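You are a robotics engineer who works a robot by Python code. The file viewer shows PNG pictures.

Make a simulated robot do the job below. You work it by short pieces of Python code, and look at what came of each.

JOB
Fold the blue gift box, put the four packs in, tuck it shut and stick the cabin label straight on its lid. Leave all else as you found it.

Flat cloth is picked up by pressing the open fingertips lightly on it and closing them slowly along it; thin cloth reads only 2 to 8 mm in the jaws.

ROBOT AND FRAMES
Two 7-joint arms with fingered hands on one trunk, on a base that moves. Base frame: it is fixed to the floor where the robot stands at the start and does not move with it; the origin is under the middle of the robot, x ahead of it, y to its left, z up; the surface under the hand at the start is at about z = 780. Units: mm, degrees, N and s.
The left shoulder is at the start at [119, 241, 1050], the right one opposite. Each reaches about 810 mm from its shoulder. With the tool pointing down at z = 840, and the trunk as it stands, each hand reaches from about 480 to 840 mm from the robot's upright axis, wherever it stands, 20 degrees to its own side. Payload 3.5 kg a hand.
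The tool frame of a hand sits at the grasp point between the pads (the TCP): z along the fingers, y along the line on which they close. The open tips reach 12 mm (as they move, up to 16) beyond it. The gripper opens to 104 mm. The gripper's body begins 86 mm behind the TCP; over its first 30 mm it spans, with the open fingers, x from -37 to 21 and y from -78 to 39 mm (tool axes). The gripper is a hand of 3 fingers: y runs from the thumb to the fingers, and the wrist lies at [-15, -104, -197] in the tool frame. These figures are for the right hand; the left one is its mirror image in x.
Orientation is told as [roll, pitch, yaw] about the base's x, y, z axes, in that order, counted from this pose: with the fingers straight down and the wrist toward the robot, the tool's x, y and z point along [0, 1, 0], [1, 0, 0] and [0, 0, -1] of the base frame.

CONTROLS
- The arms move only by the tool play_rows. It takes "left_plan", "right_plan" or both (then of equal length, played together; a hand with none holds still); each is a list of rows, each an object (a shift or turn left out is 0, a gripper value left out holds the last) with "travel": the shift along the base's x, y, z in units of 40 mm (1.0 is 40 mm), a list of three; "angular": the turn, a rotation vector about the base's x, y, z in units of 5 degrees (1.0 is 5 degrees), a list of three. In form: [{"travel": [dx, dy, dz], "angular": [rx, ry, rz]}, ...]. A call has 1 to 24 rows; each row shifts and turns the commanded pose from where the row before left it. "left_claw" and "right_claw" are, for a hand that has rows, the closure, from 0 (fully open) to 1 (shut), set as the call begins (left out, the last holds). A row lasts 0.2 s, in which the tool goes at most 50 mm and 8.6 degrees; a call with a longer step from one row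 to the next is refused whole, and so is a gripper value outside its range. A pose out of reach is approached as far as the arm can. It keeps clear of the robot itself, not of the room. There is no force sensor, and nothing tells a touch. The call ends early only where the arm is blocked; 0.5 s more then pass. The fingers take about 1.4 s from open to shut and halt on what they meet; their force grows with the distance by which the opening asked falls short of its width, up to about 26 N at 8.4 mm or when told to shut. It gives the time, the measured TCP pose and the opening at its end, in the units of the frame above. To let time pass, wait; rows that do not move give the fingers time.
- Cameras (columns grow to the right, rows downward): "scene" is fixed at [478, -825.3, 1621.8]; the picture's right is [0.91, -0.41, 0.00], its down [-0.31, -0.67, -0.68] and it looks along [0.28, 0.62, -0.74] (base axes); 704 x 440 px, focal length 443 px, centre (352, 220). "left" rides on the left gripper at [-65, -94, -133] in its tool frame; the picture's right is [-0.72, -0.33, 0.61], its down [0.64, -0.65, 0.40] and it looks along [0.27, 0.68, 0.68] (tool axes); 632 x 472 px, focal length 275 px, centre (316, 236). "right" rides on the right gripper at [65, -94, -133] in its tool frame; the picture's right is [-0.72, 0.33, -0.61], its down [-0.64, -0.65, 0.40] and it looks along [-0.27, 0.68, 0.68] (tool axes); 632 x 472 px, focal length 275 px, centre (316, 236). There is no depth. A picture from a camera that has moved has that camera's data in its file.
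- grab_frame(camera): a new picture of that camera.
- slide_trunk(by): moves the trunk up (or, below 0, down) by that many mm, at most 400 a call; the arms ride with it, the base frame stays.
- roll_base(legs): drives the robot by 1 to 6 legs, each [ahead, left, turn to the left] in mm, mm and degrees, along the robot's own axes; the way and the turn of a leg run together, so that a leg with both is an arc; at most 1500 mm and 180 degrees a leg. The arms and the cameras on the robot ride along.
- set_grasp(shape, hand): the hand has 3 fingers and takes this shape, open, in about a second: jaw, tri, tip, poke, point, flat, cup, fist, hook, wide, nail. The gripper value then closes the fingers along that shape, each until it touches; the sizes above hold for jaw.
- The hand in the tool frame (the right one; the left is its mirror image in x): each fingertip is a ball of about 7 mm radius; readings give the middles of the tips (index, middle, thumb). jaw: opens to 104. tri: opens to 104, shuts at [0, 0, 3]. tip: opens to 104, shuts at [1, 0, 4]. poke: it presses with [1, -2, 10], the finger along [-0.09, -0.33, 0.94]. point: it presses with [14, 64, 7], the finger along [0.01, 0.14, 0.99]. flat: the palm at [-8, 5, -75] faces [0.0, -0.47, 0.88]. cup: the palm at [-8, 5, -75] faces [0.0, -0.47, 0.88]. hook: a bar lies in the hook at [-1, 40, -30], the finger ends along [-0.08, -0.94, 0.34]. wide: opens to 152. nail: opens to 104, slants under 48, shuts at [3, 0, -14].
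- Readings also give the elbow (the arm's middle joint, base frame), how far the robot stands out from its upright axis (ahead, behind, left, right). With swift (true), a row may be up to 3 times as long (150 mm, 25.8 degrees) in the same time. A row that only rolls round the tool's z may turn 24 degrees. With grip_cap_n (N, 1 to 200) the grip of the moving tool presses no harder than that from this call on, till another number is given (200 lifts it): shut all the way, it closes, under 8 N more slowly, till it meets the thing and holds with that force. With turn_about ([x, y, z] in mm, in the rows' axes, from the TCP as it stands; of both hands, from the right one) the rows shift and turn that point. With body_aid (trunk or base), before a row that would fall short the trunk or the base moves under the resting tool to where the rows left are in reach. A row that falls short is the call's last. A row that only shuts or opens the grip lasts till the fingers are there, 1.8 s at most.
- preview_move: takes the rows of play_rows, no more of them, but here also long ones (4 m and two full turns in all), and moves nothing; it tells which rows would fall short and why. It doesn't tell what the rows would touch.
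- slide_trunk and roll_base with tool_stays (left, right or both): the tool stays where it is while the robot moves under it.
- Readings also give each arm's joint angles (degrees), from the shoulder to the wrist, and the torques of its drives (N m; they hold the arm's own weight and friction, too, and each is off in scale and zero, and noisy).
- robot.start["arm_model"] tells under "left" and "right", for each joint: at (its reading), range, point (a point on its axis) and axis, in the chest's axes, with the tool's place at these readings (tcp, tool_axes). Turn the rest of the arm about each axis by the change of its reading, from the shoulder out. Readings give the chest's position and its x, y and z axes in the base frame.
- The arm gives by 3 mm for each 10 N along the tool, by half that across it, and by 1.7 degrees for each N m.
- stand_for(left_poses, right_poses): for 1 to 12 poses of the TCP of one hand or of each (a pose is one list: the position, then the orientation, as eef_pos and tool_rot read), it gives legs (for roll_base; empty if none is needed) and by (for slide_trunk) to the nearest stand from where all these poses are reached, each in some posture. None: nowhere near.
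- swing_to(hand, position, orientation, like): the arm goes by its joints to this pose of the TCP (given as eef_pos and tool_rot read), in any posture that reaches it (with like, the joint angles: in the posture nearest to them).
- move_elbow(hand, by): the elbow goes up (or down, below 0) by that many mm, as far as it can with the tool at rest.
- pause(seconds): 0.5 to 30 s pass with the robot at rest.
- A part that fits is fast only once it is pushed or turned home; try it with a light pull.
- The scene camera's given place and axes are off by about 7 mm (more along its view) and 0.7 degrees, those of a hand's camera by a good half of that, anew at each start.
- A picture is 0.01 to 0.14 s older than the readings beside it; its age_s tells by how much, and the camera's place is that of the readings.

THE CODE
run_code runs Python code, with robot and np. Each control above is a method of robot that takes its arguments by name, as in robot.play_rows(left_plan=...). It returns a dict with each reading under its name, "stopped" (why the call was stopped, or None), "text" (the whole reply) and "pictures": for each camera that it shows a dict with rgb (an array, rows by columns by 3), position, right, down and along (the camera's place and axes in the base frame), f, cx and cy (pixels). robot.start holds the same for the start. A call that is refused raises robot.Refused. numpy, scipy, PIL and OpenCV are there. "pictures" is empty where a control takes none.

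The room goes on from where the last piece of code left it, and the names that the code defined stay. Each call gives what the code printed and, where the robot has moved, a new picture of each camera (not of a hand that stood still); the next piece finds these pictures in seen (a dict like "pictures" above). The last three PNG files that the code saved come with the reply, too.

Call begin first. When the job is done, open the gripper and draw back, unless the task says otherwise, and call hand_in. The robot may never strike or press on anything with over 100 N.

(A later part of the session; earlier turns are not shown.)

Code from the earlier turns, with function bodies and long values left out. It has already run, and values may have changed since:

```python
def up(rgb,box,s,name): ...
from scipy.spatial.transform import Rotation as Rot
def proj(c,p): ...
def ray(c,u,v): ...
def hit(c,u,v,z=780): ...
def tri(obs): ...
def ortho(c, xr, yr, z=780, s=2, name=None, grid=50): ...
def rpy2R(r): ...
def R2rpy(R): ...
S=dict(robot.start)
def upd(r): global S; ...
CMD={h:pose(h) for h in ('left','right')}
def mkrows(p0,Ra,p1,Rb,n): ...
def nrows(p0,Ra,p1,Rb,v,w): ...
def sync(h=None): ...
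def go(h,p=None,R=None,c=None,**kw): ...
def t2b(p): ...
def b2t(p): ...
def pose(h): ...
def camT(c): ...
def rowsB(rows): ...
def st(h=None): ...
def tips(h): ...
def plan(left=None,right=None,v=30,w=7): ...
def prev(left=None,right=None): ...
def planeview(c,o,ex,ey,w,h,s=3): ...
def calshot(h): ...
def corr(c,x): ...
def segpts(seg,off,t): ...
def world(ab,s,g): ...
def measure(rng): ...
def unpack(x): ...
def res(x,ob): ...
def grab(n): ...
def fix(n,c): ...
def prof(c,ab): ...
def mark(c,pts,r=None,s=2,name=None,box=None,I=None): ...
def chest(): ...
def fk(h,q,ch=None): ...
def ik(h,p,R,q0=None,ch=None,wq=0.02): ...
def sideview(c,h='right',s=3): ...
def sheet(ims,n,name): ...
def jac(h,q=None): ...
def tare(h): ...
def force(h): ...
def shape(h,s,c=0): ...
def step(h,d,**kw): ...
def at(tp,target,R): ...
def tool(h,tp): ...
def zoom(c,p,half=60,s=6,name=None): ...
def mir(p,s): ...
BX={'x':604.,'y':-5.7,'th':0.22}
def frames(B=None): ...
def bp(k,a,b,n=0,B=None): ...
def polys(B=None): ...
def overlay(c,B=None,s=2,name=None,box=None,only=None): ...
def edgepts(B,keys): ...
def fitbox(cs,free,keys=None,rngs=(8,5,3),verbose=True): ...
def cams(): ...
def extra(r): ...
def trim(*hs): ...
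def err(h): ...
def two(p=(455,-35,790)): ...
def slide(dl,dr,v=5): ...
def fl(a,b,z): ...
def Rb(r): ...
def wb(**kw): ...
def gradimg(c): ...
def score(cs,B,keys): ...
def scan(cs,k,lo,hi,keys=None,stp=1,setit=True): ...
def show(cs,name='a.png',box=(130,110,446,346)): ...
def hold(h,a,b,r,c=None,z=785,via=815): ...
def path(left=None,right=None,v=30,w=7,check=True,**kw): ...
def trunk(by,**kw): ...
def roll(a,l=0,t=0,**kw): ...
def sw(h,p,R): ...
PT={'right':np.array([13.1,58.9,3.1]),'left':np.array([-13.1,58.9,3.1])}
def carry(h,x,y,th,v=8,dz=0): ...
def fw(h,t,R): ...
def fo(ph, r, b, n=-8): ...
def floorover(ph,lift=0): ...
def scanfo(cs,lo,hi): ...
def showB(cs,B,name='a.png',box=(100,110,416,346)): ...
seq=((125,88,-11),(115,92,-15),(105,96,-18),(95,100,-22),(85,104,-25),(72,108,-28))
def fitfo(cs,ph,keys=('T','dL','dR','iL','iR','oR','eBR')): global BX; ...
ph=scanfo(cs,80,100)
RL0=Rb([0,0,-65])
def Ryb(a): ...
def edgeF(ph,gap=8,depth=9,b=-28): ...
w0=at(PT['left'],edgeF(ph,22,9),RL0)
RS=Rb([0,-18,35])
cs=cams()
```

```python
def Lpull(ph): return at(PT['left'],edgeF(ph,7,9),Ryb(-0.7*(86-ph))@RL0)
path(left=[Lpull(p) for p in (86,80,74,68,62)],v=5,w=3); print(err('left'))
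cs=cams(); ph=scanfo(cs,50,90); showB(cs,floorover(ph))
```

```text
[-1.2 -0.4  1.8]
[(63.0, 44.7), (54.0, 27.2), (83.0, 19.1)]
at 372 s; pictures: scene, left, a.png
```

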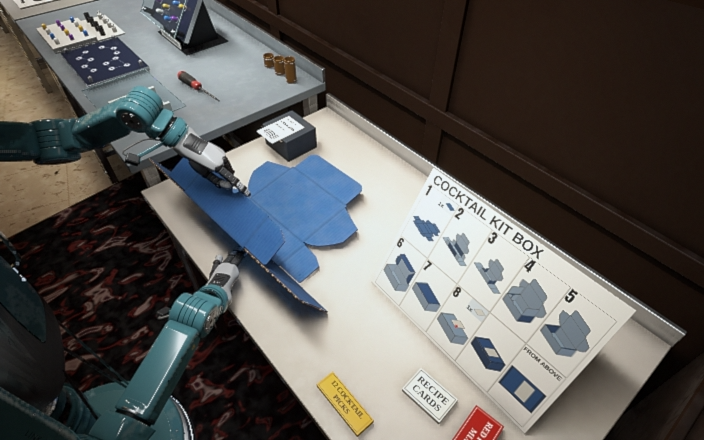

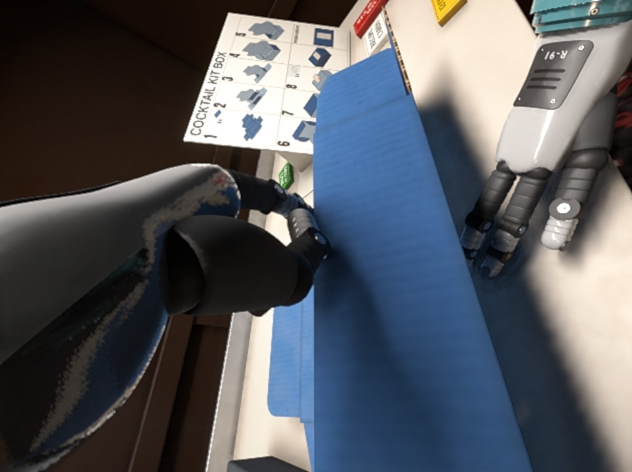

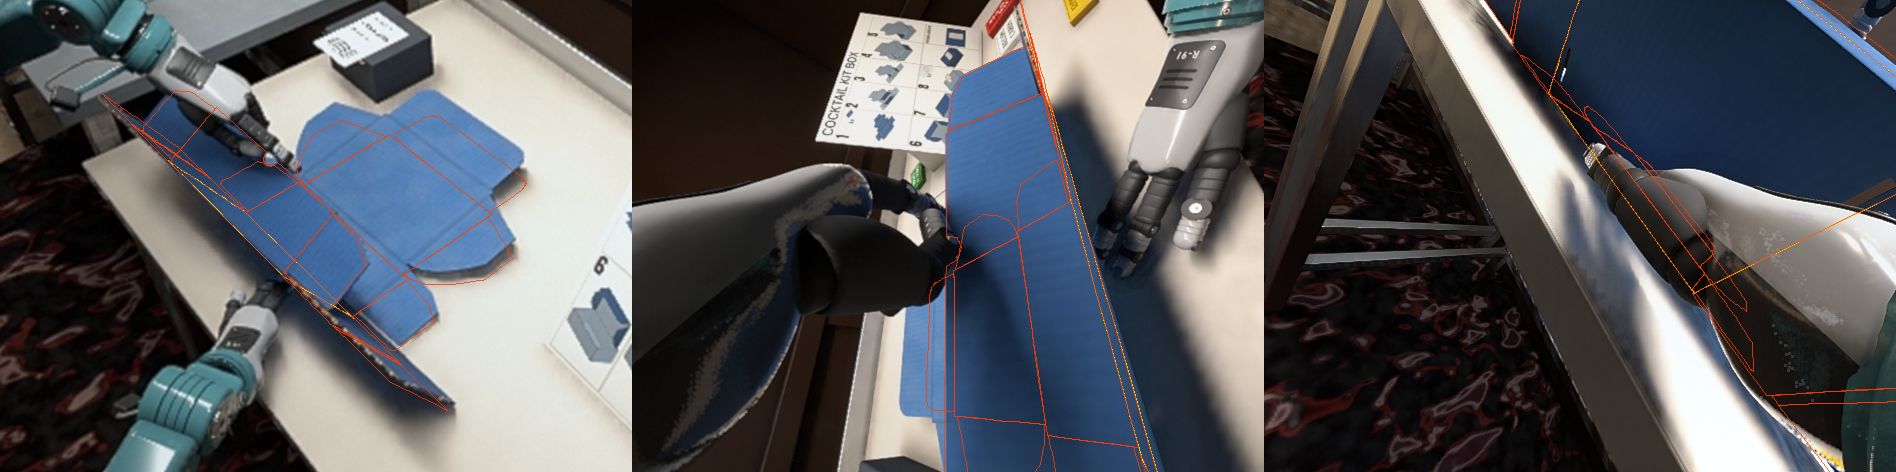

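```python
RS2=Rb([0,-36,35])
path(right=[fw('right',[460,-25,797],RS),fw('right',fo(45,128,-28),RS2)],v=12,w=4)
def Rc(ph): return fw('right',fo(ph,min(143,128+(45-ph)*0.4),-28),RS2)
path(left=[Lpull(p) for p in (56,50,44,38,32)],right=[Rc(p) for p in (44,40,36,32,26)],v=5,w=3); print(err('left'))
cs=cams(); ph=scanfo(cs,15,50); B=floorover(ph);B['B']=85;showB(cs,B)
```

```text
[-0.3  0.1  0.9]
[(33.0, 52.8), (23.0, 40.8), (15.0, 34.2)]
at 379 s; pictures: scene, right, left, a.png
```

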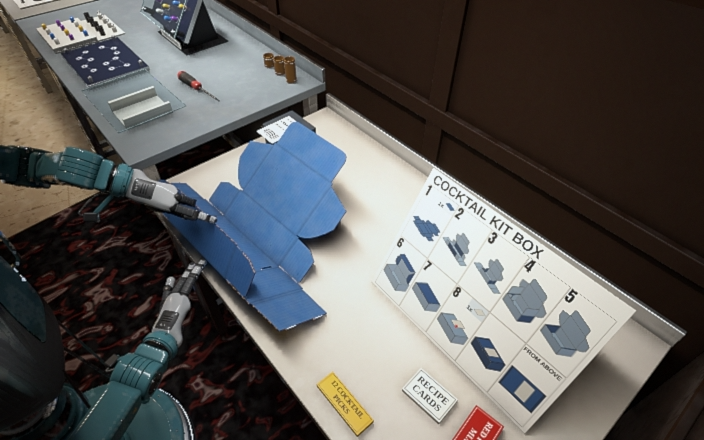

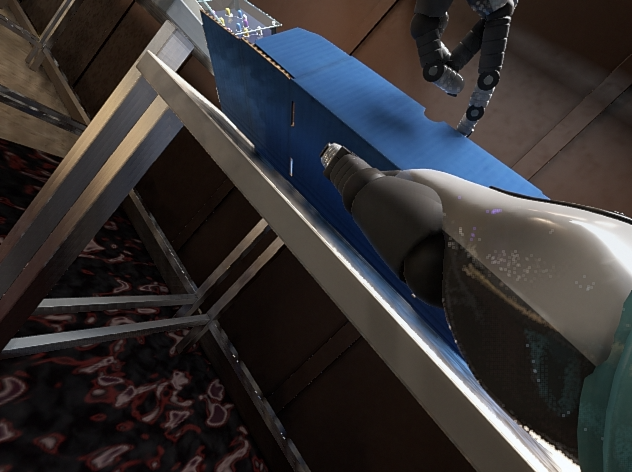

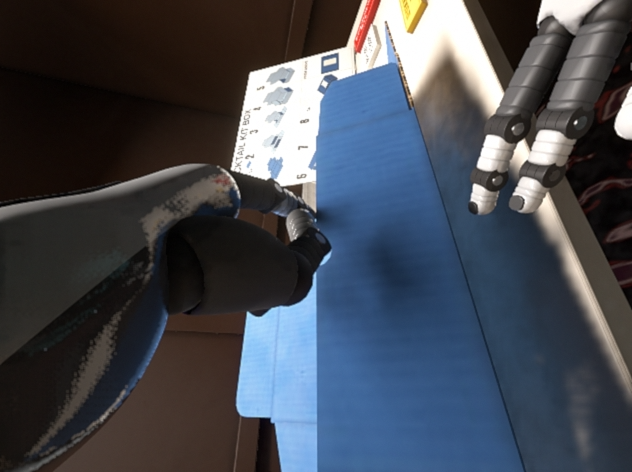

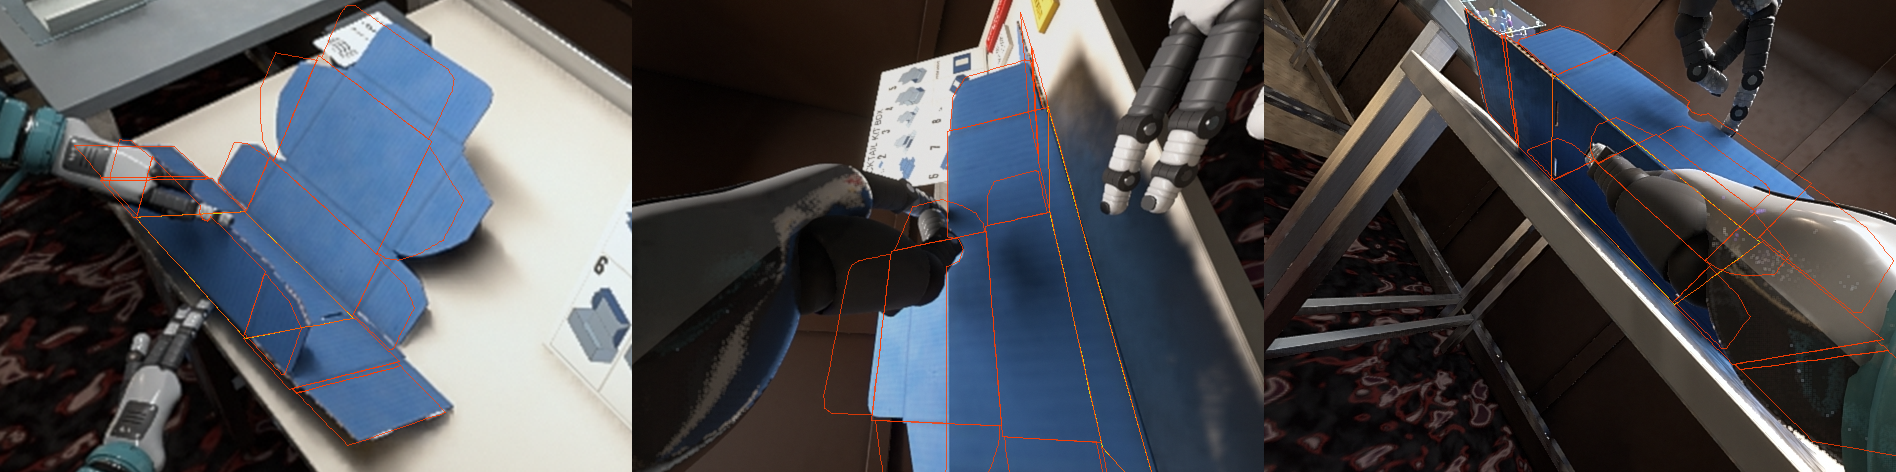

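```python
def Lpull(ph): return at(PT['left'],edgeF(ph,7,9),Ryb(-min(42,0.7*(86-ph)))@RL0)
path(left=[Lpull(p) for p in (28,24,20,16)],right=[Rc(p) for p in (23,19,15,11)],v=4,w=3); print(err('left'))
path(right=[Rc(p) for p in (7,3,0,-3)],v=4,w=3)
cs=cams(); ph=scanfo(cs,-3,30); B=floorover(ph);B['B']=82;showB(cs,B,box=(100,70,416,306))
```

```text
[0.9 0.4 0.5]
[(0.0, 55.9), (-3.0, 55.4), (29.0, 38.1)]
at 386 s; pictures: scene, right, left, a.png
```

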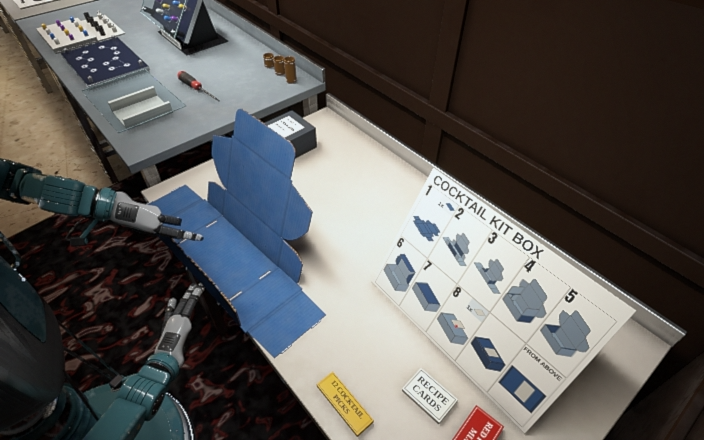

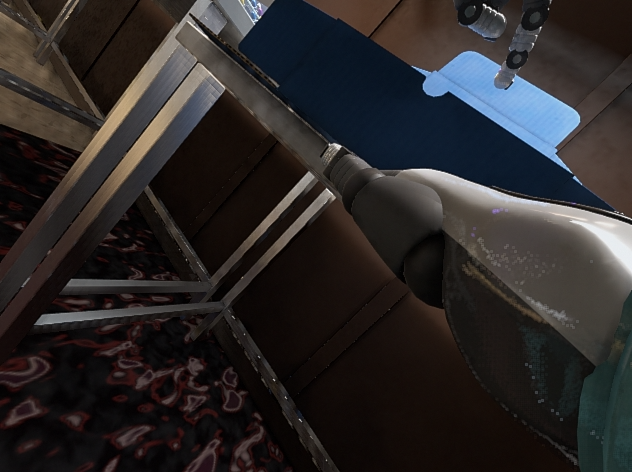

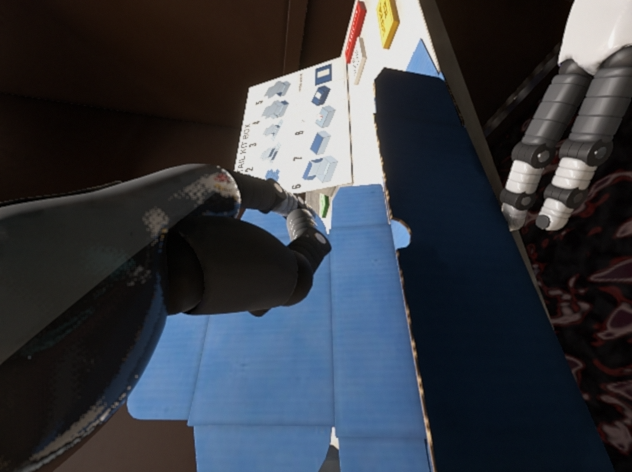

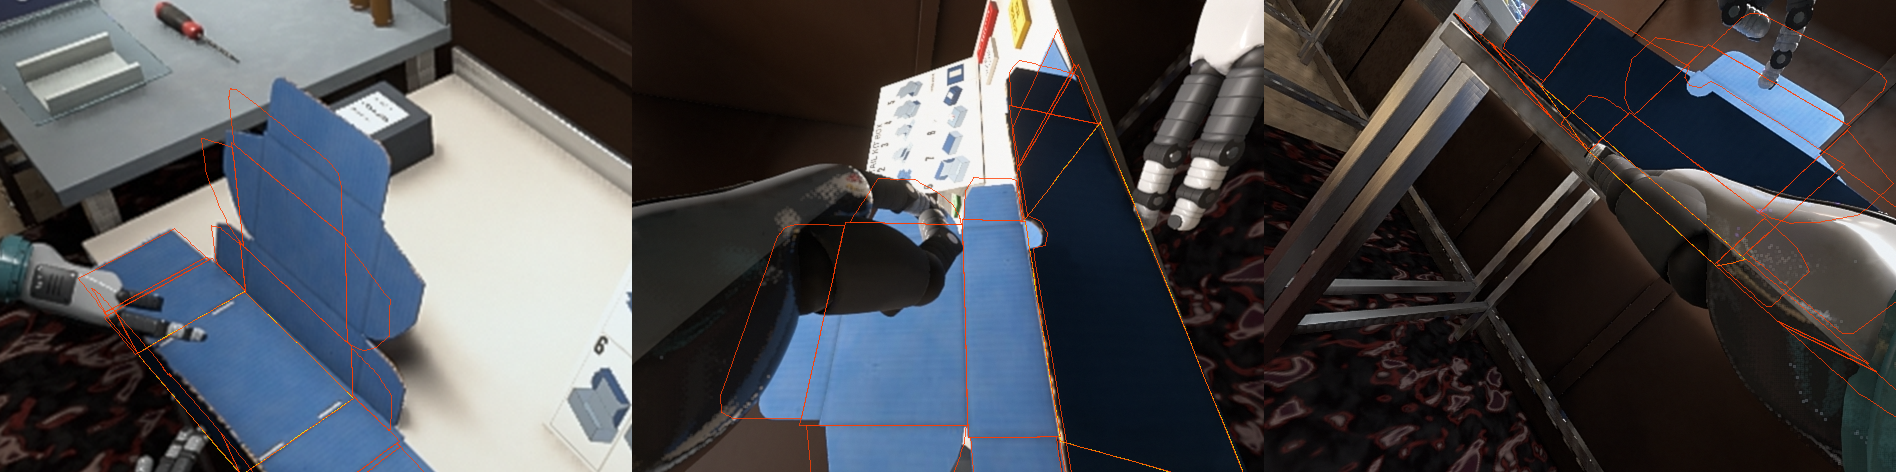

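```python
path(left=[(CMD['left'][0]+[0,30,40],None),([470,260,960],Rb([0,0,-65]))]); 
cs=cams(); BX['B']=73;BX['lid']=-4
fitbox(cs,['x','y','th'],keys=['iL','iR','oL','oR'])
def joint(cs,free,keys,steps=(4,2,1,0.5)):
    for s in steps:
        for it in range(3):
            for k in free:
                a=BX[k]+s*np.arange(-2,3);v=[score(cs,wb(**{k:x}),keys) for x in a];BX[k]=float(a[int(np.argmax(v))])
    print({k:round(BX[k],1) for k in free})
scan(cs,'B',55,95,['B','eBL','eBR']); scan(cs,'lid',-25,20,['lid','dL','dR','T']); scan(cs,'F',80,100,['F','eFL','eFR'])
showB(cs,BX,box=(100,70,416,306))
```

```text
fit n 148 rms 0.4 {'x': 482.2, 'y': 3.2, 'th': 4.5}
B [(72.0, 34.7), (95.0, 21.6), (90.0, 21.0)]
lid [(-1.0, 44.0), (-8.0, 24.2), (-21.0, 16.0)]
F [(90.0, 46.5), (92.0, 46.2), (80.0, 30.5)]
at 388 s; pictures: scene, left, a.png
```

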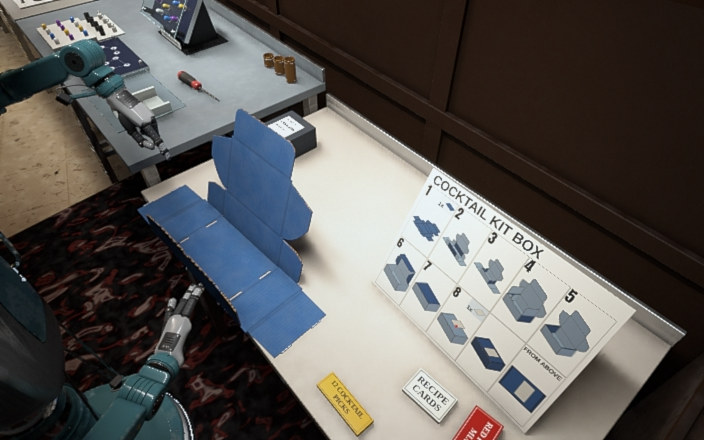

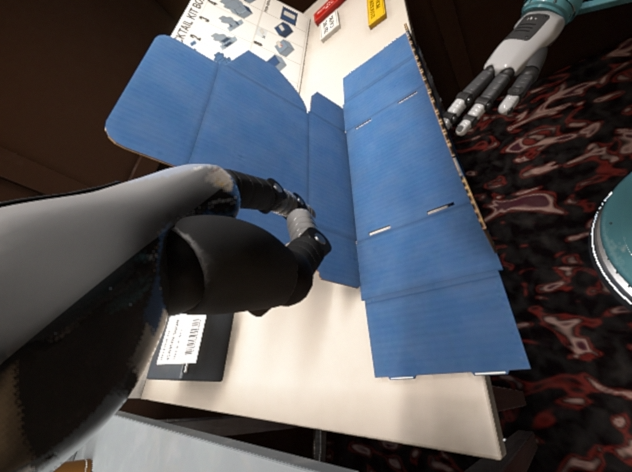

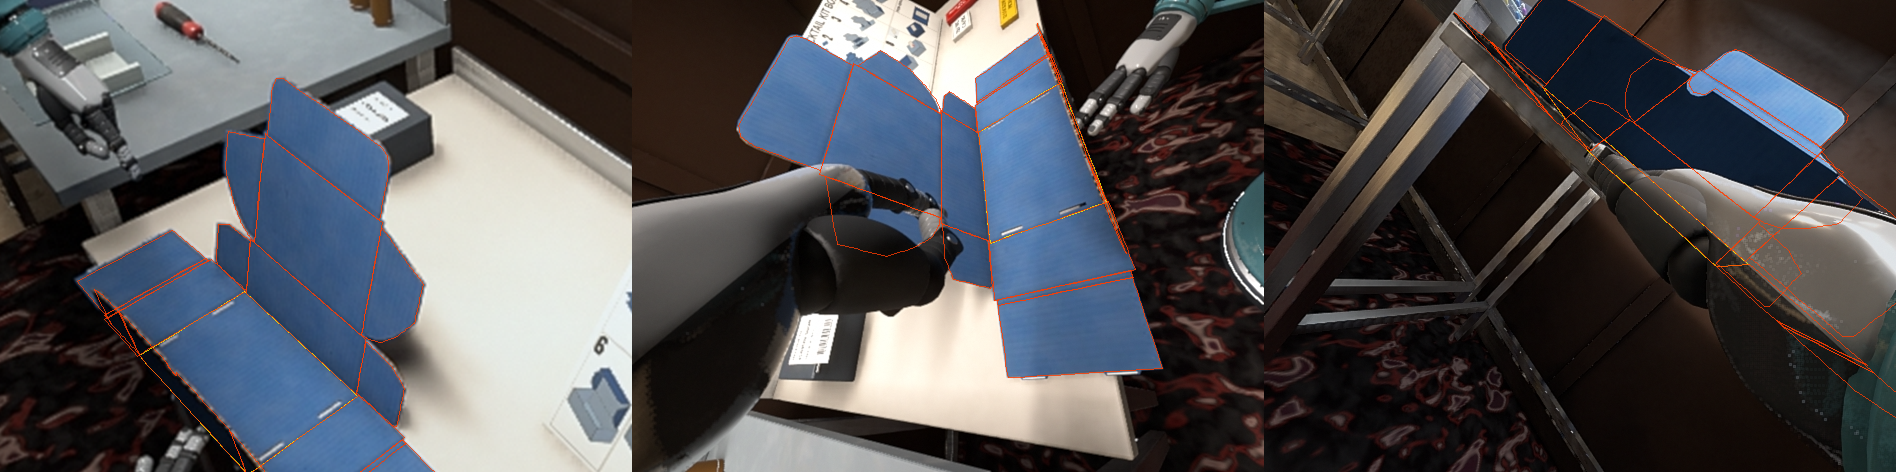

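```python
path(right=[fw('right',[365,-40,768],RS2),fw('right',[365,-60,905],RS2)],v=20)
go('right',[400,-70,925],Rb([0,0,10])); shape('right','jaw',0.6); st('right')
def pinch(h,k,a,b,R,up=60,cap=15):
    pg=bp(k,a,b)+R@np.array([0,2.5,-3.5])
    go(h,pg+[0,0,up],R); go(h,pg,v=12); go(h,c=1,grip_cap_n=cap); go(h); print('pinch',S[h+'_fingertips'],err(h))
def release(h,up=55,c=0.62):
    go(h,c=c); go(h); step(h,[0,0,up],v=15)
BX['F']=90.5
pinch('right','F',-76-55,-40,Rb([0,0,0]))
carry('right',478,0,0.5); cs=cams(); fitbox(cs,['x','y','th'],keys=['iL','iR','oL','oR'],rngs=(12,8,5,3)); scan(cs,'F',80,100,['F','eFL','eFR']);scan(cs,'B',55,95,['B','eBL','eBR','lid','T','dR'])
showB(cs,BX,box=(100,70,416,306))
```

```text
PREVIEW: ['right hand would fall short: row 1 (row 1: joint 4 at its end (1 is at the shoulder); short by 102.0 mm and 31.0 degrees; another posture of the arm reaches the last pose; with body_aid the robot looks for a place from which the rows are in reach)', 'right fingertips at the last pose, as now bent (base frame): [[487.0, -132.0, 948.0], [509.0, -146.0, 946.0], [441.0, -126.0, 973.0]]']
Traceback (most recent call last):
  File "code61", line 3, in <module>
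    go('right',[400,-70,925],Rb([0,0,10])); shape('right','jaw',0.6); st('right')
    ~~^^^^^^^^^^^^^^^^^^^^^^^^^^^^^^^^^^^^
  File "code4", line 48, in go
    return path(**{h:[(p,R)],h[0]+'c':c},**kw)
  File "code43", line 10, in path
    print('PREVIEW:',t.split('\n')[0:2]); raise RuntimeError('not moved')
                                          ^^^^^^^^^^^^^^^^^^^^^^^^^^^^^^^
RuntimeError: not moved
at 391 s; pictures: scene, right
```

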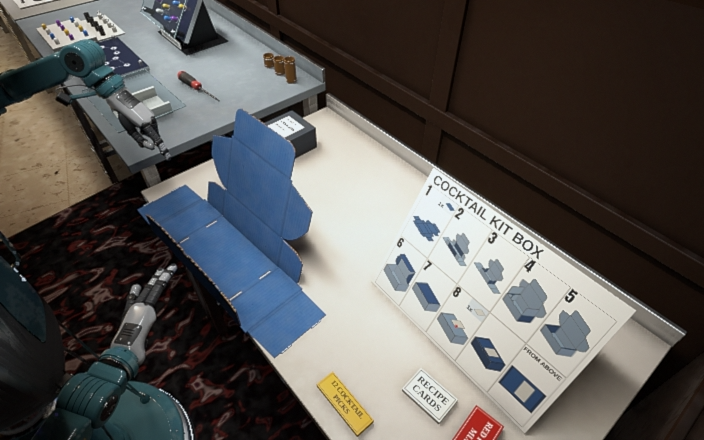

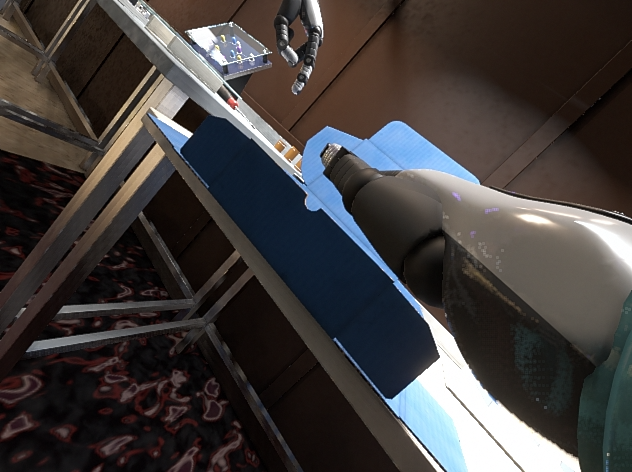

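```python
shape('right','jaw',0.6)
path(right=[([335,-90,900],RS2),([440,-70,915],Rb([0,-30,25])),([445,-50,905],Rb([0,0,5]))]); st('right')
def pinch(h,k,a,b,R,up=55,cap=15):
    pg=bp(k,a,b)+R@np.array([0,2.5,-3.5])
    go(h,pg+[0,0,up],R); go(h,pg,v=12); go(h,c=1,grip_cap_n=cap); go(h); print('pinch',S[h+'_fingertips'],err(h))
def release(h,up=55,c=0.62):
    go(h,c=c); go(h); step(h,[0,0,up],v=15)
BX['F']=90.5
pinch('right','F',-76-55,-40,Rb([0,0,0]))
carry('right',478,0,0.5); cs=cams(); fitbox(cs,['x','y','th'],keys=['iL','iR','oL','oR'],rngs=(12,8,5,3)); scan(cs,'F',80,100,['F','eFL','eFR']);scan(cs,'B',55,95,['B','eBL','eBR','lid','T','dR'])
showB(cs,BX,box=(100,70,416,306))
```

```text
PREVIEW: ['right hand would fall short: row 1 (row 1: joint 4 at its end (1 is at the shoulder); short by 20.0 mm and 0.0 degrees; another posture of the arm reaches the last pose; with body_aid the robot looks for a place from which the rows are in reach)', 'right fingertips at the last pose, as now bent (base frame): [[472.0, -141.0, 902.0], [480.0, -156.0, 902.0], [424.0, -170.0, 903.0]]']
Traceback (most recent call last):
  File "code62", line 3, in <module>
    path(right=[([335,-90,900],RS2),([440,-70,915],Rb([0,-30,25])),([445,-50,905],Rb([0,0,5]))]); st('right')
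    ~~~~^^^^^^^^^^^^^^^^^^^^^^^^^^^^^^^^^^^^^^^^^^^^^^^^^^^^^^^^^^^^^^^^^^^^^^^^^^^^^^^^^^^^^^^^
  File "code43", line 10, in path
    print('PREVIEW:',t.split('\n')[0:2]); raise RuntimeError('not moved')
                                          ^^^^^^^^^^^^^^^^^^^^^^^^^^^^^^^
RuntimeError: not moved
at 394 s; pictures: scene, right
```

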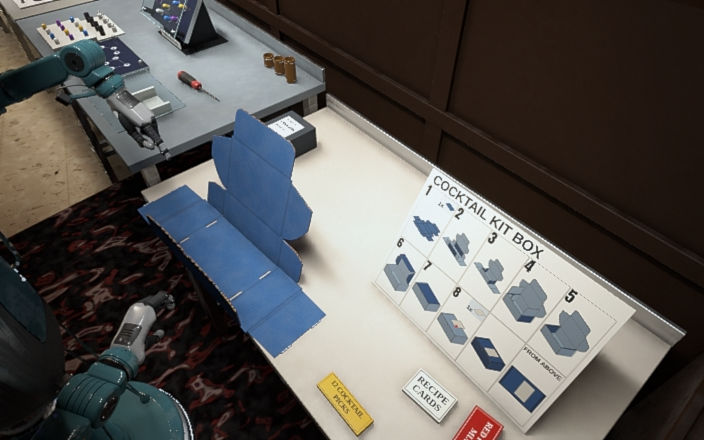

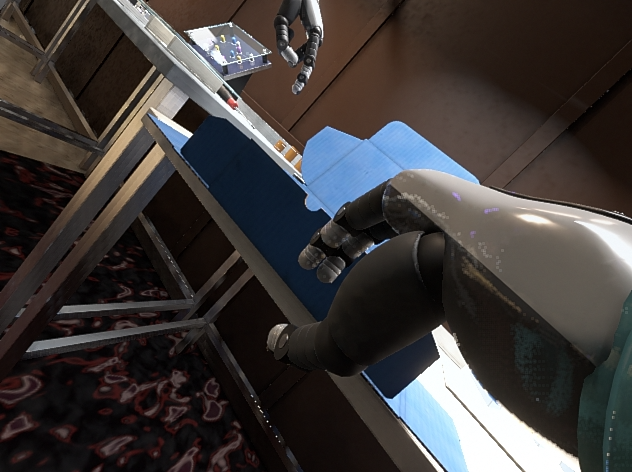

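```python
path(right=[([355,-210,895],RS2),([450,-180,905],Rb([0,-30,25])),([455,-60,905],Rb([0,0,5]))]); st('right')
def pinch(h,k,a,b,R,up=55,cap=15):
    pg=bp(k,a,b)+R@np.array([0,2.5,-3.5])
    go(h,pg+[0,0,up],R); go(h,pg,v=12); go(h,c=1,grip_cap_n=cap); go(h); print('pinch',S[h+'_fingertips'],err(h))
def release(h,up=55,c=0.62):
    go(h,c=c); go(h); step(h,[0,0,up],v=15)
BX['F']=90.5
pinch('right','F',-76-55,-40,Rb([0,0,0]))
carry('right',478,0,0.5); cs=cams(); fitbox(cs,['x','y','th'],keys=['iL','iR','oL','oR'],rngs=(12,8,5,3)); scan(cs,'F',80,100,['F','eFL','eFR']);scan(cs,'B',55,95,['B','eBL','eBR','lid','T','dR'])
showB(cs,BX,box=(100,70,416,306))
```

```text
right pos [453.1 -58.5 906. ] rpy [0.  0.1 9.4] err [-1.9  1.5  1. ] 0.2 open 41.3 q [35.5, 10.7, -37.0, 122.3, 7.6, -104.8, 32.7] elb [ 219. -261.  927.]
pinch [[2.2, 2.6, 4.1], [-10.7, 3.1, 2.9], [-1.0, -10.1, 2.9]] [-2.1 -0.1  0.8]
fit n 158 rms 0.52 {'x': 474.2, 'y': 2.3, 'th': 3.7}
F [(88.0, 44.6), (80.0, 27.4)]
B [(73.0, 79.5), (85.0, 36.1), (95.0, 31.5)]
at 403 s; pictures: scene, right, a.png
```

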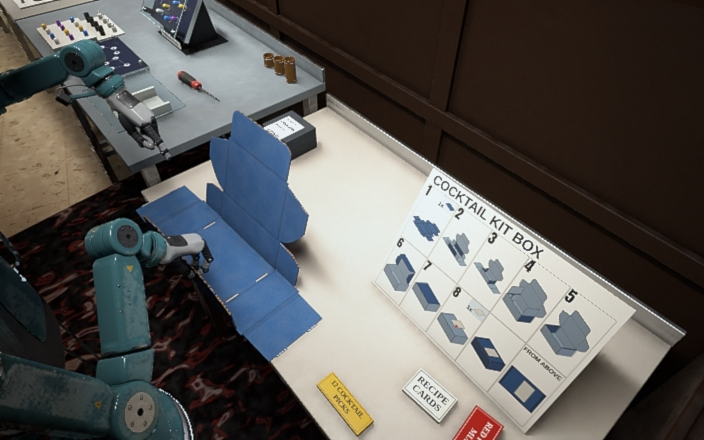

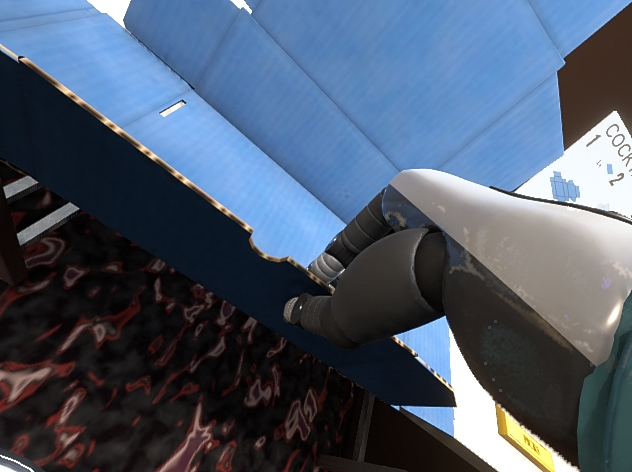

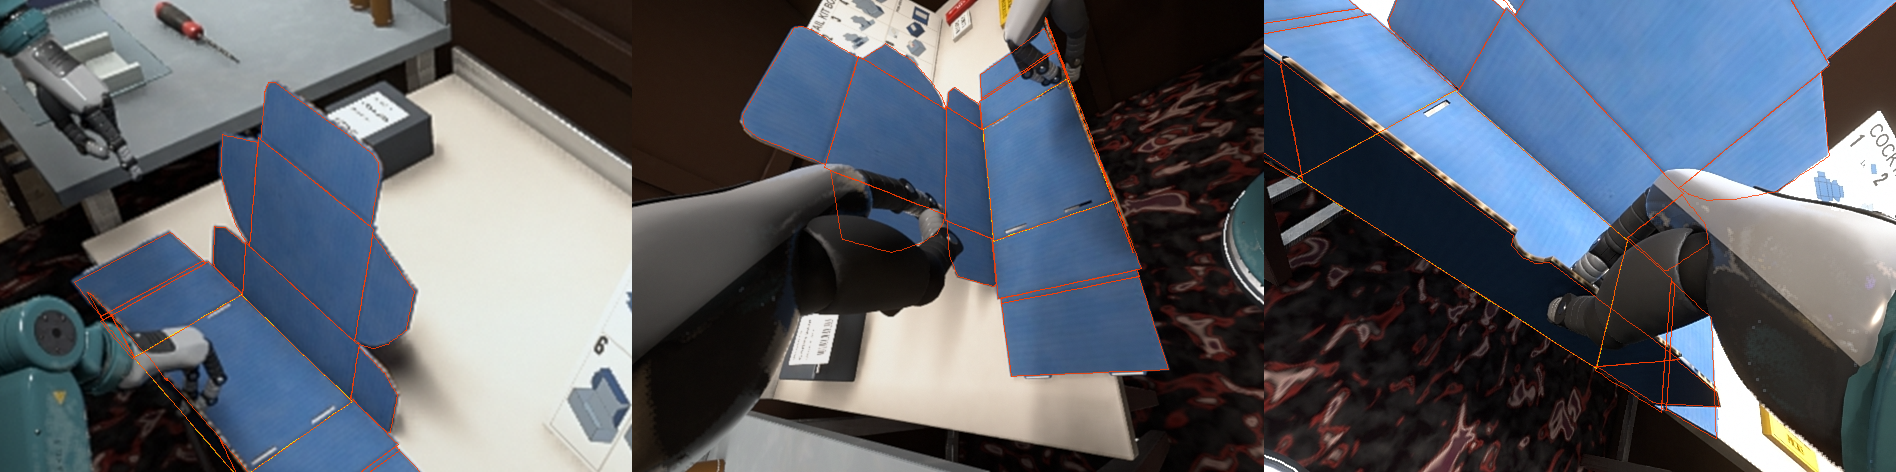

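```python
def RhL(yaw,pi=-10): return Rb([0,pi,yaw])
w=at(PT['left'],bp('eFL',-76-45,128,-25),RhL(-35)); print(sw('left',*w))
path(left=[(w[0]+[-10,40,80],w[1]),w],v=20)
path(left=[at(PT['left'],bp('eFL',-76-45,128,5),RhL(-35))],v=4)
path(left=[at(PT['left'],bp('eFL',-76-45,150,-20),RhL(-35))],v=10)
release('right',55); 
BX['th']=1
go('right',fl(0,-30,900),Rb([0,0,75]),c=0.1); 
cs=cams(); fitbox(cs,['x','y','th'],keys=['iL','iR','oL','oR'],rngs=(12,8,5,3))
go('right',fl(0,-30,815)); go('right',fl(0,-30,785),v=6); st()
cs=cams(); fitbox(cs,['x','y','th'],keys=['iL','iR','oL','oR']);scan(cs,'F',83,100,['F','eFL','eFR']);scan(cs,'eFL',-10,30); showB(cs,BX,box=(100,70,416,306))
```

```text
(241, array([211., 249., 995.]))
PREVIEW: ['left hand would fall short: row 1, 2 (row 1: joint 4 at its end (1 is at the shoulder); short by 58.0 mm and 10.0 degrees; another posture of the arm reaches the last pose; with body_aid the robot looks for a place from which the rows are in reach)', 'left fingertips at the last pose, as now bent (base frame): [[329.0, -13.0, 830.0], [260.0, 30.0, 874.0], [293.0, -8.0, 851.0]]']
Traceback (most recent call last):
  File "code64", line 4, in <module>
    path(left=[(w[0]+[-10,40,80],w[1]),w],v=20)
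    ~~~~^^^^^^^^^^^^^^^^^^^^^^^^^^^^^^^^^^^^^^^
  File "code43", line 10, in path
    print('PREVIEW:',t.split('\n')[0:2]); raise RuntimeError('not moved')
                                          ^^^^^^^^^^^^^^^^^^^^^^^^^^^^^^^
RuntimeError: not moved
at 403 s; pictures: scene
```

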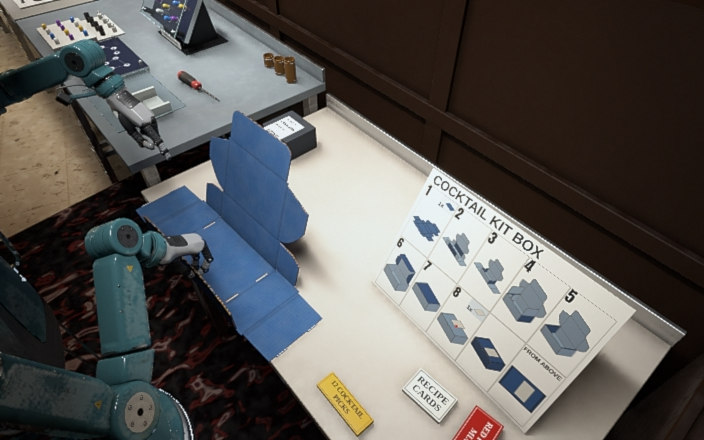

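```python
roll(-80,-15,tool_stays='right'); sync('left'); st()
w=at(PT['left'],bp('eFL',-76-45,128,-25),RhL(-35)); print(sw('left',*w))
path(left=[(w[0]+[-5,40,70],w[1]),w],v=20)
cs=cams(); fitbox(cs,['x','y','th'],keys=['iL','iR','oL','oR'],rngs=(12,8,5,3))
path(left=[at(PT['left'],bp('eFL',-76-45,128,5),RhL(-35))],v=4)
path(left=[at(PT['left'],bp('eFL',-76-45,150,-20),RhL(-35))],v=10)
release('right',55); 
BX['th']=1
go('right',fl(0,-30,900),Rb([0,0,75]),c=0.1); 
cs=cams(); fitbox(cs,['x','y','th'],keys=['iL','iR','oL','oR'],rngs=(12,8,5,3))
go('right',fl(0,-30,815)); go('right',fl(0,-30,785),v=6); st()
cs=cams(); fitbox(cs,['x','y','th'],keys=['iL','iR','oL','oR']);scan(cs,'F',83,100,['F','eFL','eFR']);scan(cs,'eFL',-10,30); showB(cs,BX,box=(100,70,416,306))
```

```text
base [-87.   4.   0.] -0.2 chest [ -37.    6. 1187.]
left pos [392.2 248.1 963.1] rpy [ -0.2   0.1 -61.6] err [0. 0. 0.] 0.0 open 96.2 q [53.5, 56.7, -36.3, 108.6, 86.2, -75.6, -23.0] elb [ 128.  488. 1074.]
right pos [406.3 -39.8 840.9] rpy [0.1 0.  0.6] err [1.  0.8 0.4] 0.1 open 0.0 q [36.8, 8.4, -46.2, 106.1, 0.1, -93.7, 45.9] elb [ 142. -261.  929.]
(296, array([211., 249., 995.]))
fit n 110 rms 0.6 {'x': 474.2, 'y': 3.3, 'th': 3.4}
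fit n 116 rms 0.5 {'x': 477.9, 'y': -1.8, 'th': -0.2}
left pos [323.6 188.  817.2] rpy [  0.  -10.2 -31.5] err [-1.2 -1.  -1.9] 0.2 open 96.3 q [15.5, 55.5, -38.8, 129.1, 25.1, -48.8, 28.9] elb [  29.  483. 1003.]
right pos [478.8 -31.8 793.2] rpy [-0.4 -1.2 76.2] err [0.9 0.1 8.2] 1.3 open 92.3 q [57.4, 10.8, -48.4, 59.1, 68.6, -64.6, -50.5] elb [ 222. -272. 1002.]
fit n 139 rms 0.77 {'x': 479.3, 'y': -1.3, 'th': -0.4}
F [(88.0, 35.6), (92.0, 29.4)]
eFL [(0.0, 10.3), (4.0, 9.4), (-4.0, 9.0)]
at 420 s; pictures: scene, right, left, a.png
```

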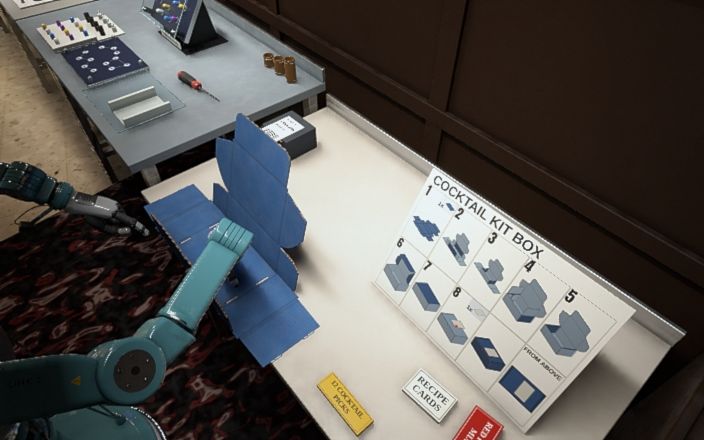

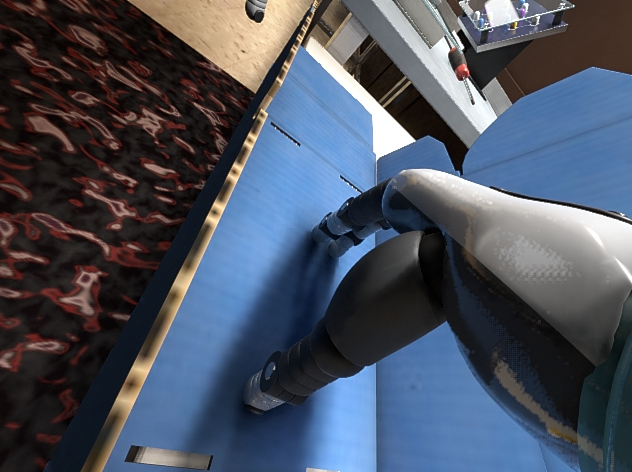

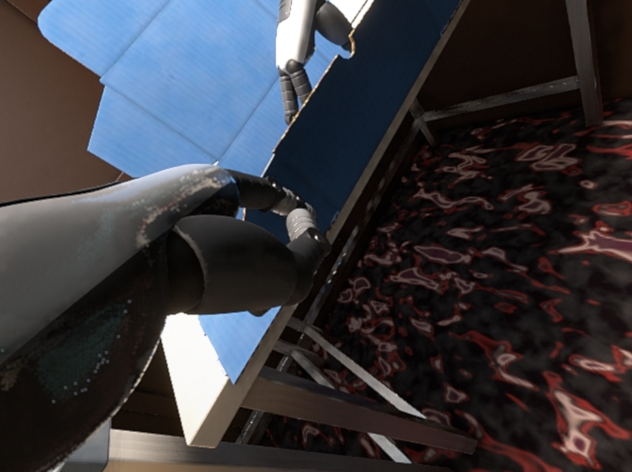

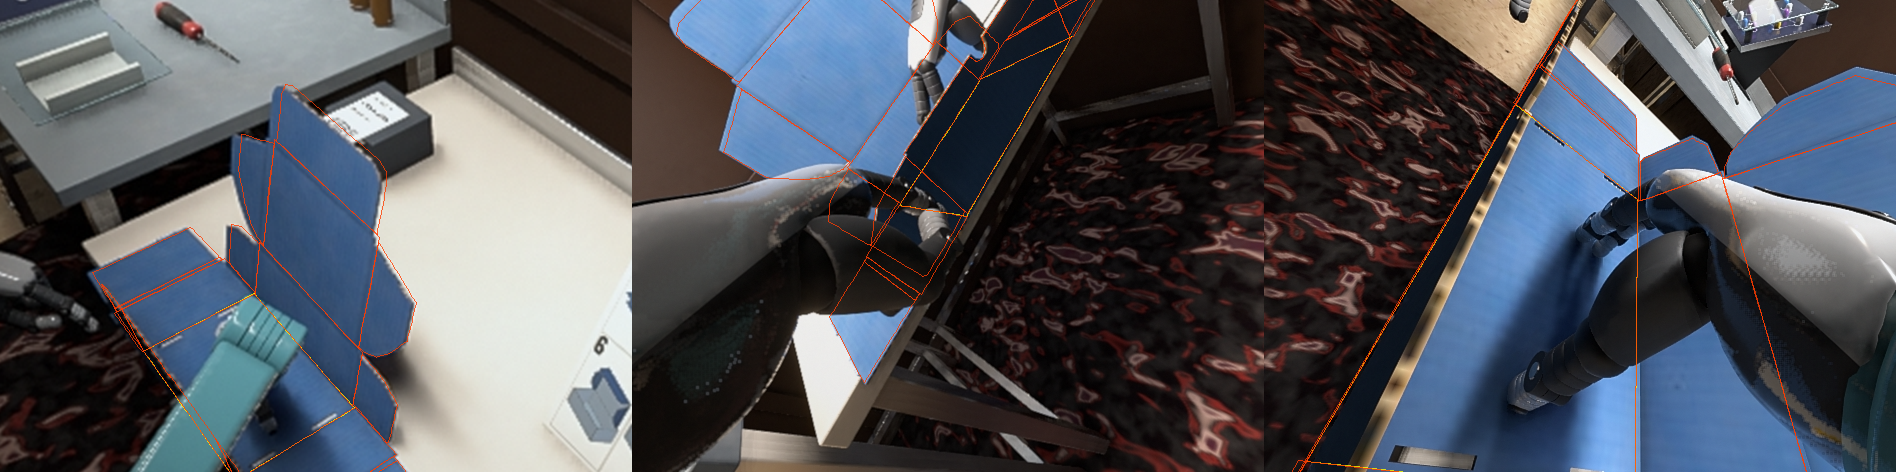

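```python
def earpose(h,k,e,r=55,z=60,n=-8,pi=-10,yaw=None):
    s=1 if k[2]=='L' else -1; a=(-76-z) if k[1]=='F' else (76.5+z)
    p=bp(k,a,s*(115.5+r),n,wb(**{k:e}))
    if yaw is None: yaw=np.interp(e,[0,135],[35,90]) if k[1]=='F' else np.interp(e,[0,135],[100,55])
    return at(PT[h],p,Rb([0,pi,-s*yaw]))
path(left=[earpose('left','eFL',e) for e in (-10,0,15,30,45,60,75,90,105,120,135)],v=7,w=5); print(err('left'),err('right'))
cs=cams(); BX['eFL']=130; fitbox(cs,['x','y','th'],keys=['iL','iR','oL','oR']);scan(cs,'F',83,100,['F','eFR']);scan(cs,'eFL',100,150); showB(cs,BX,box=(100,70,416,306))
path(left=[earpose('left','eFL',e) for e in (120,105,90,75,60)],v=9,w=6)
step('left',[0,30,30])
cs=cams(); scan(cs,'F',83,100,['F','eFR']);scan(cs,'eFL',60,120); showB(cs,BX,'b.png',box=(100,70,416,306))
```

```text
[-1.3 -1.5 -0.5] [ 2.1 -2.1  8. ]
fit n 93 rms 0.85 {'x': 480.6, 'y': -13.5, 'th': -2.6}
F [(83.0, 20.8), (91.0, 13.8), (99.0, 12.0)]
eFL [(140.0, 4.4), (136.0, 3.7), (128.0, 3.6)]
F [(97.0, 26.9), (84.0, 23.1), (89.0, 19.6)]
eFL [(85.0, 3.2), (98.0, 2.9), (104.0, 2.5)]
at 432 s; pictures: scene, right, left, a.png, b.png
```

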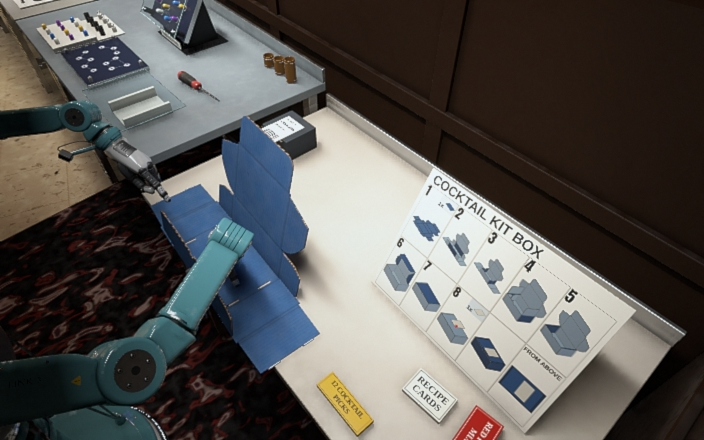

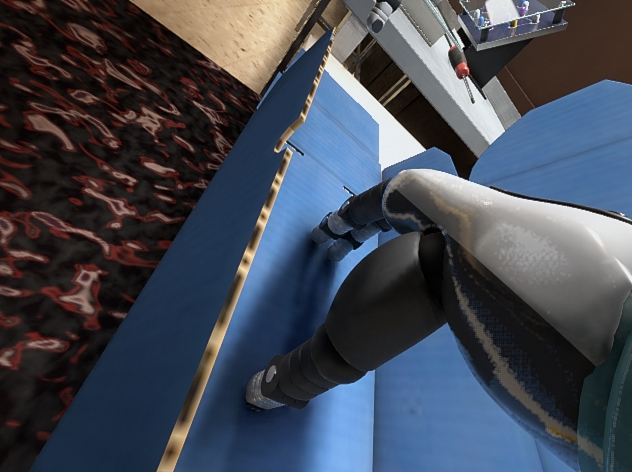

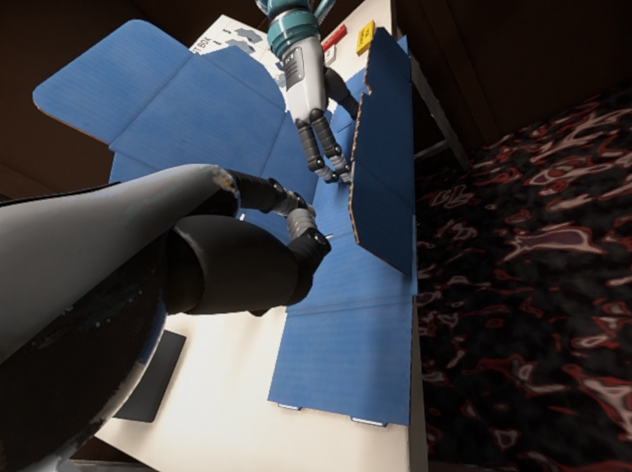

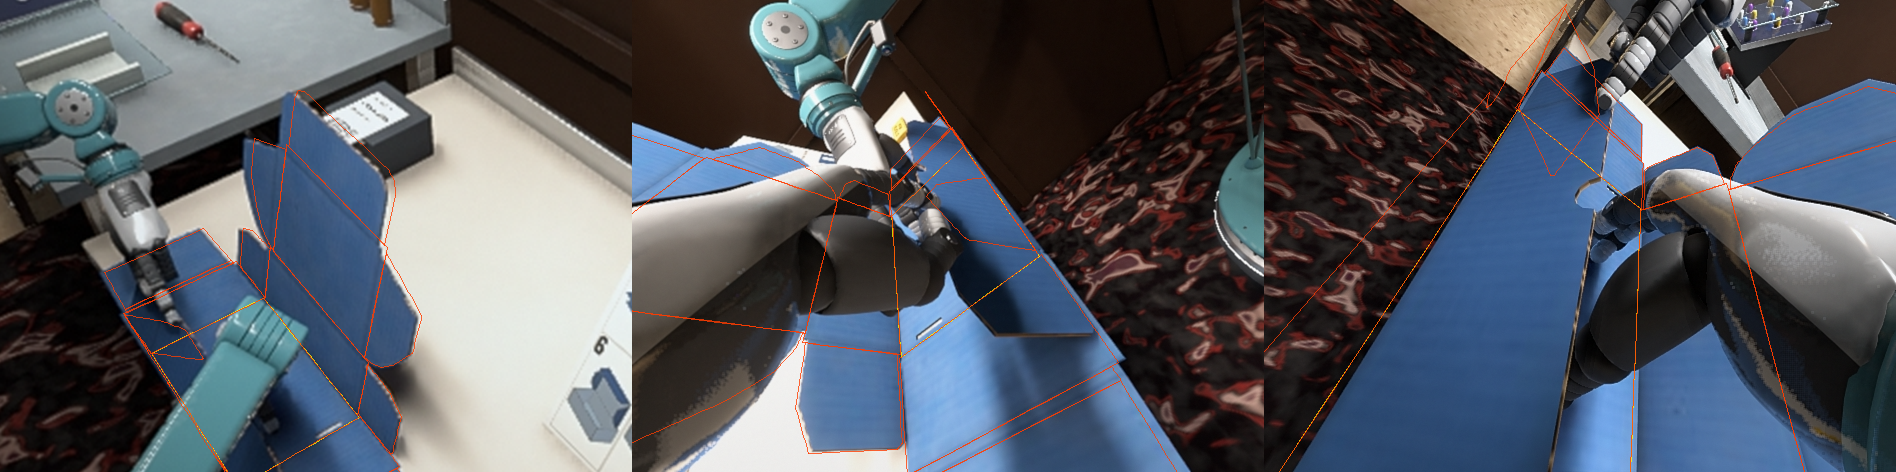

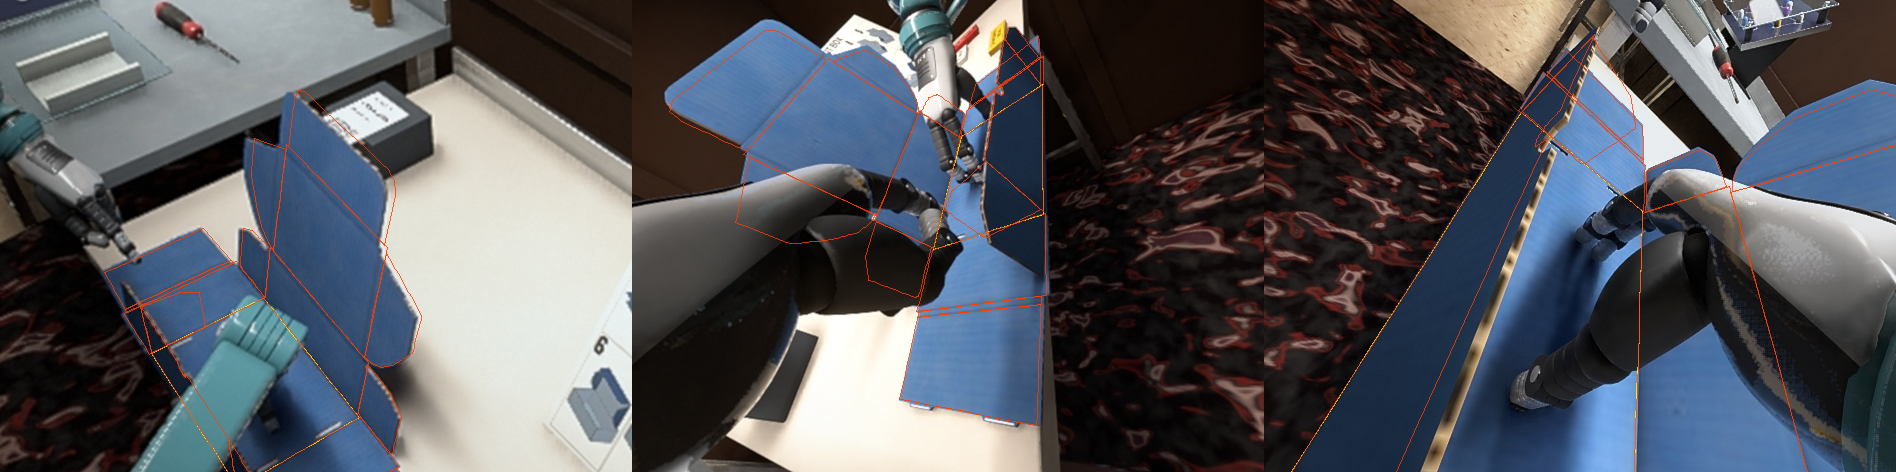

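```python
BX['eFL']=0;BX['F']=94
step('right',[0,0,30],v=8)
cs=cams(); fitbox(cs,['x','y','th'],keys=['iL','iR','oL','oR']);scan(cs,'F',85,105,['F','eFR','eFL']);scan(cs,'eFL',-10,30);scan(cs,'B',55,95,['B','eBL','eBR','lid','T','dR']); showB(cs,BX,box=(100,70,416,306))
```

```text
fit n 153 rms 0.5 {'x': 479.3, 'y': -13.3, 'th': -2.4}
F [(97.0, 39.1), (101.0, 36.2), (86.0, 35.8)]
eFL [(2.0, 11.1), (0.0, 11.0), (7.0, 5.6)]
B [(76.0, 56.2), (86.0, 26.8), (62.0, 25.2)]
at 434 s; pictures: scene, right, a.png
```

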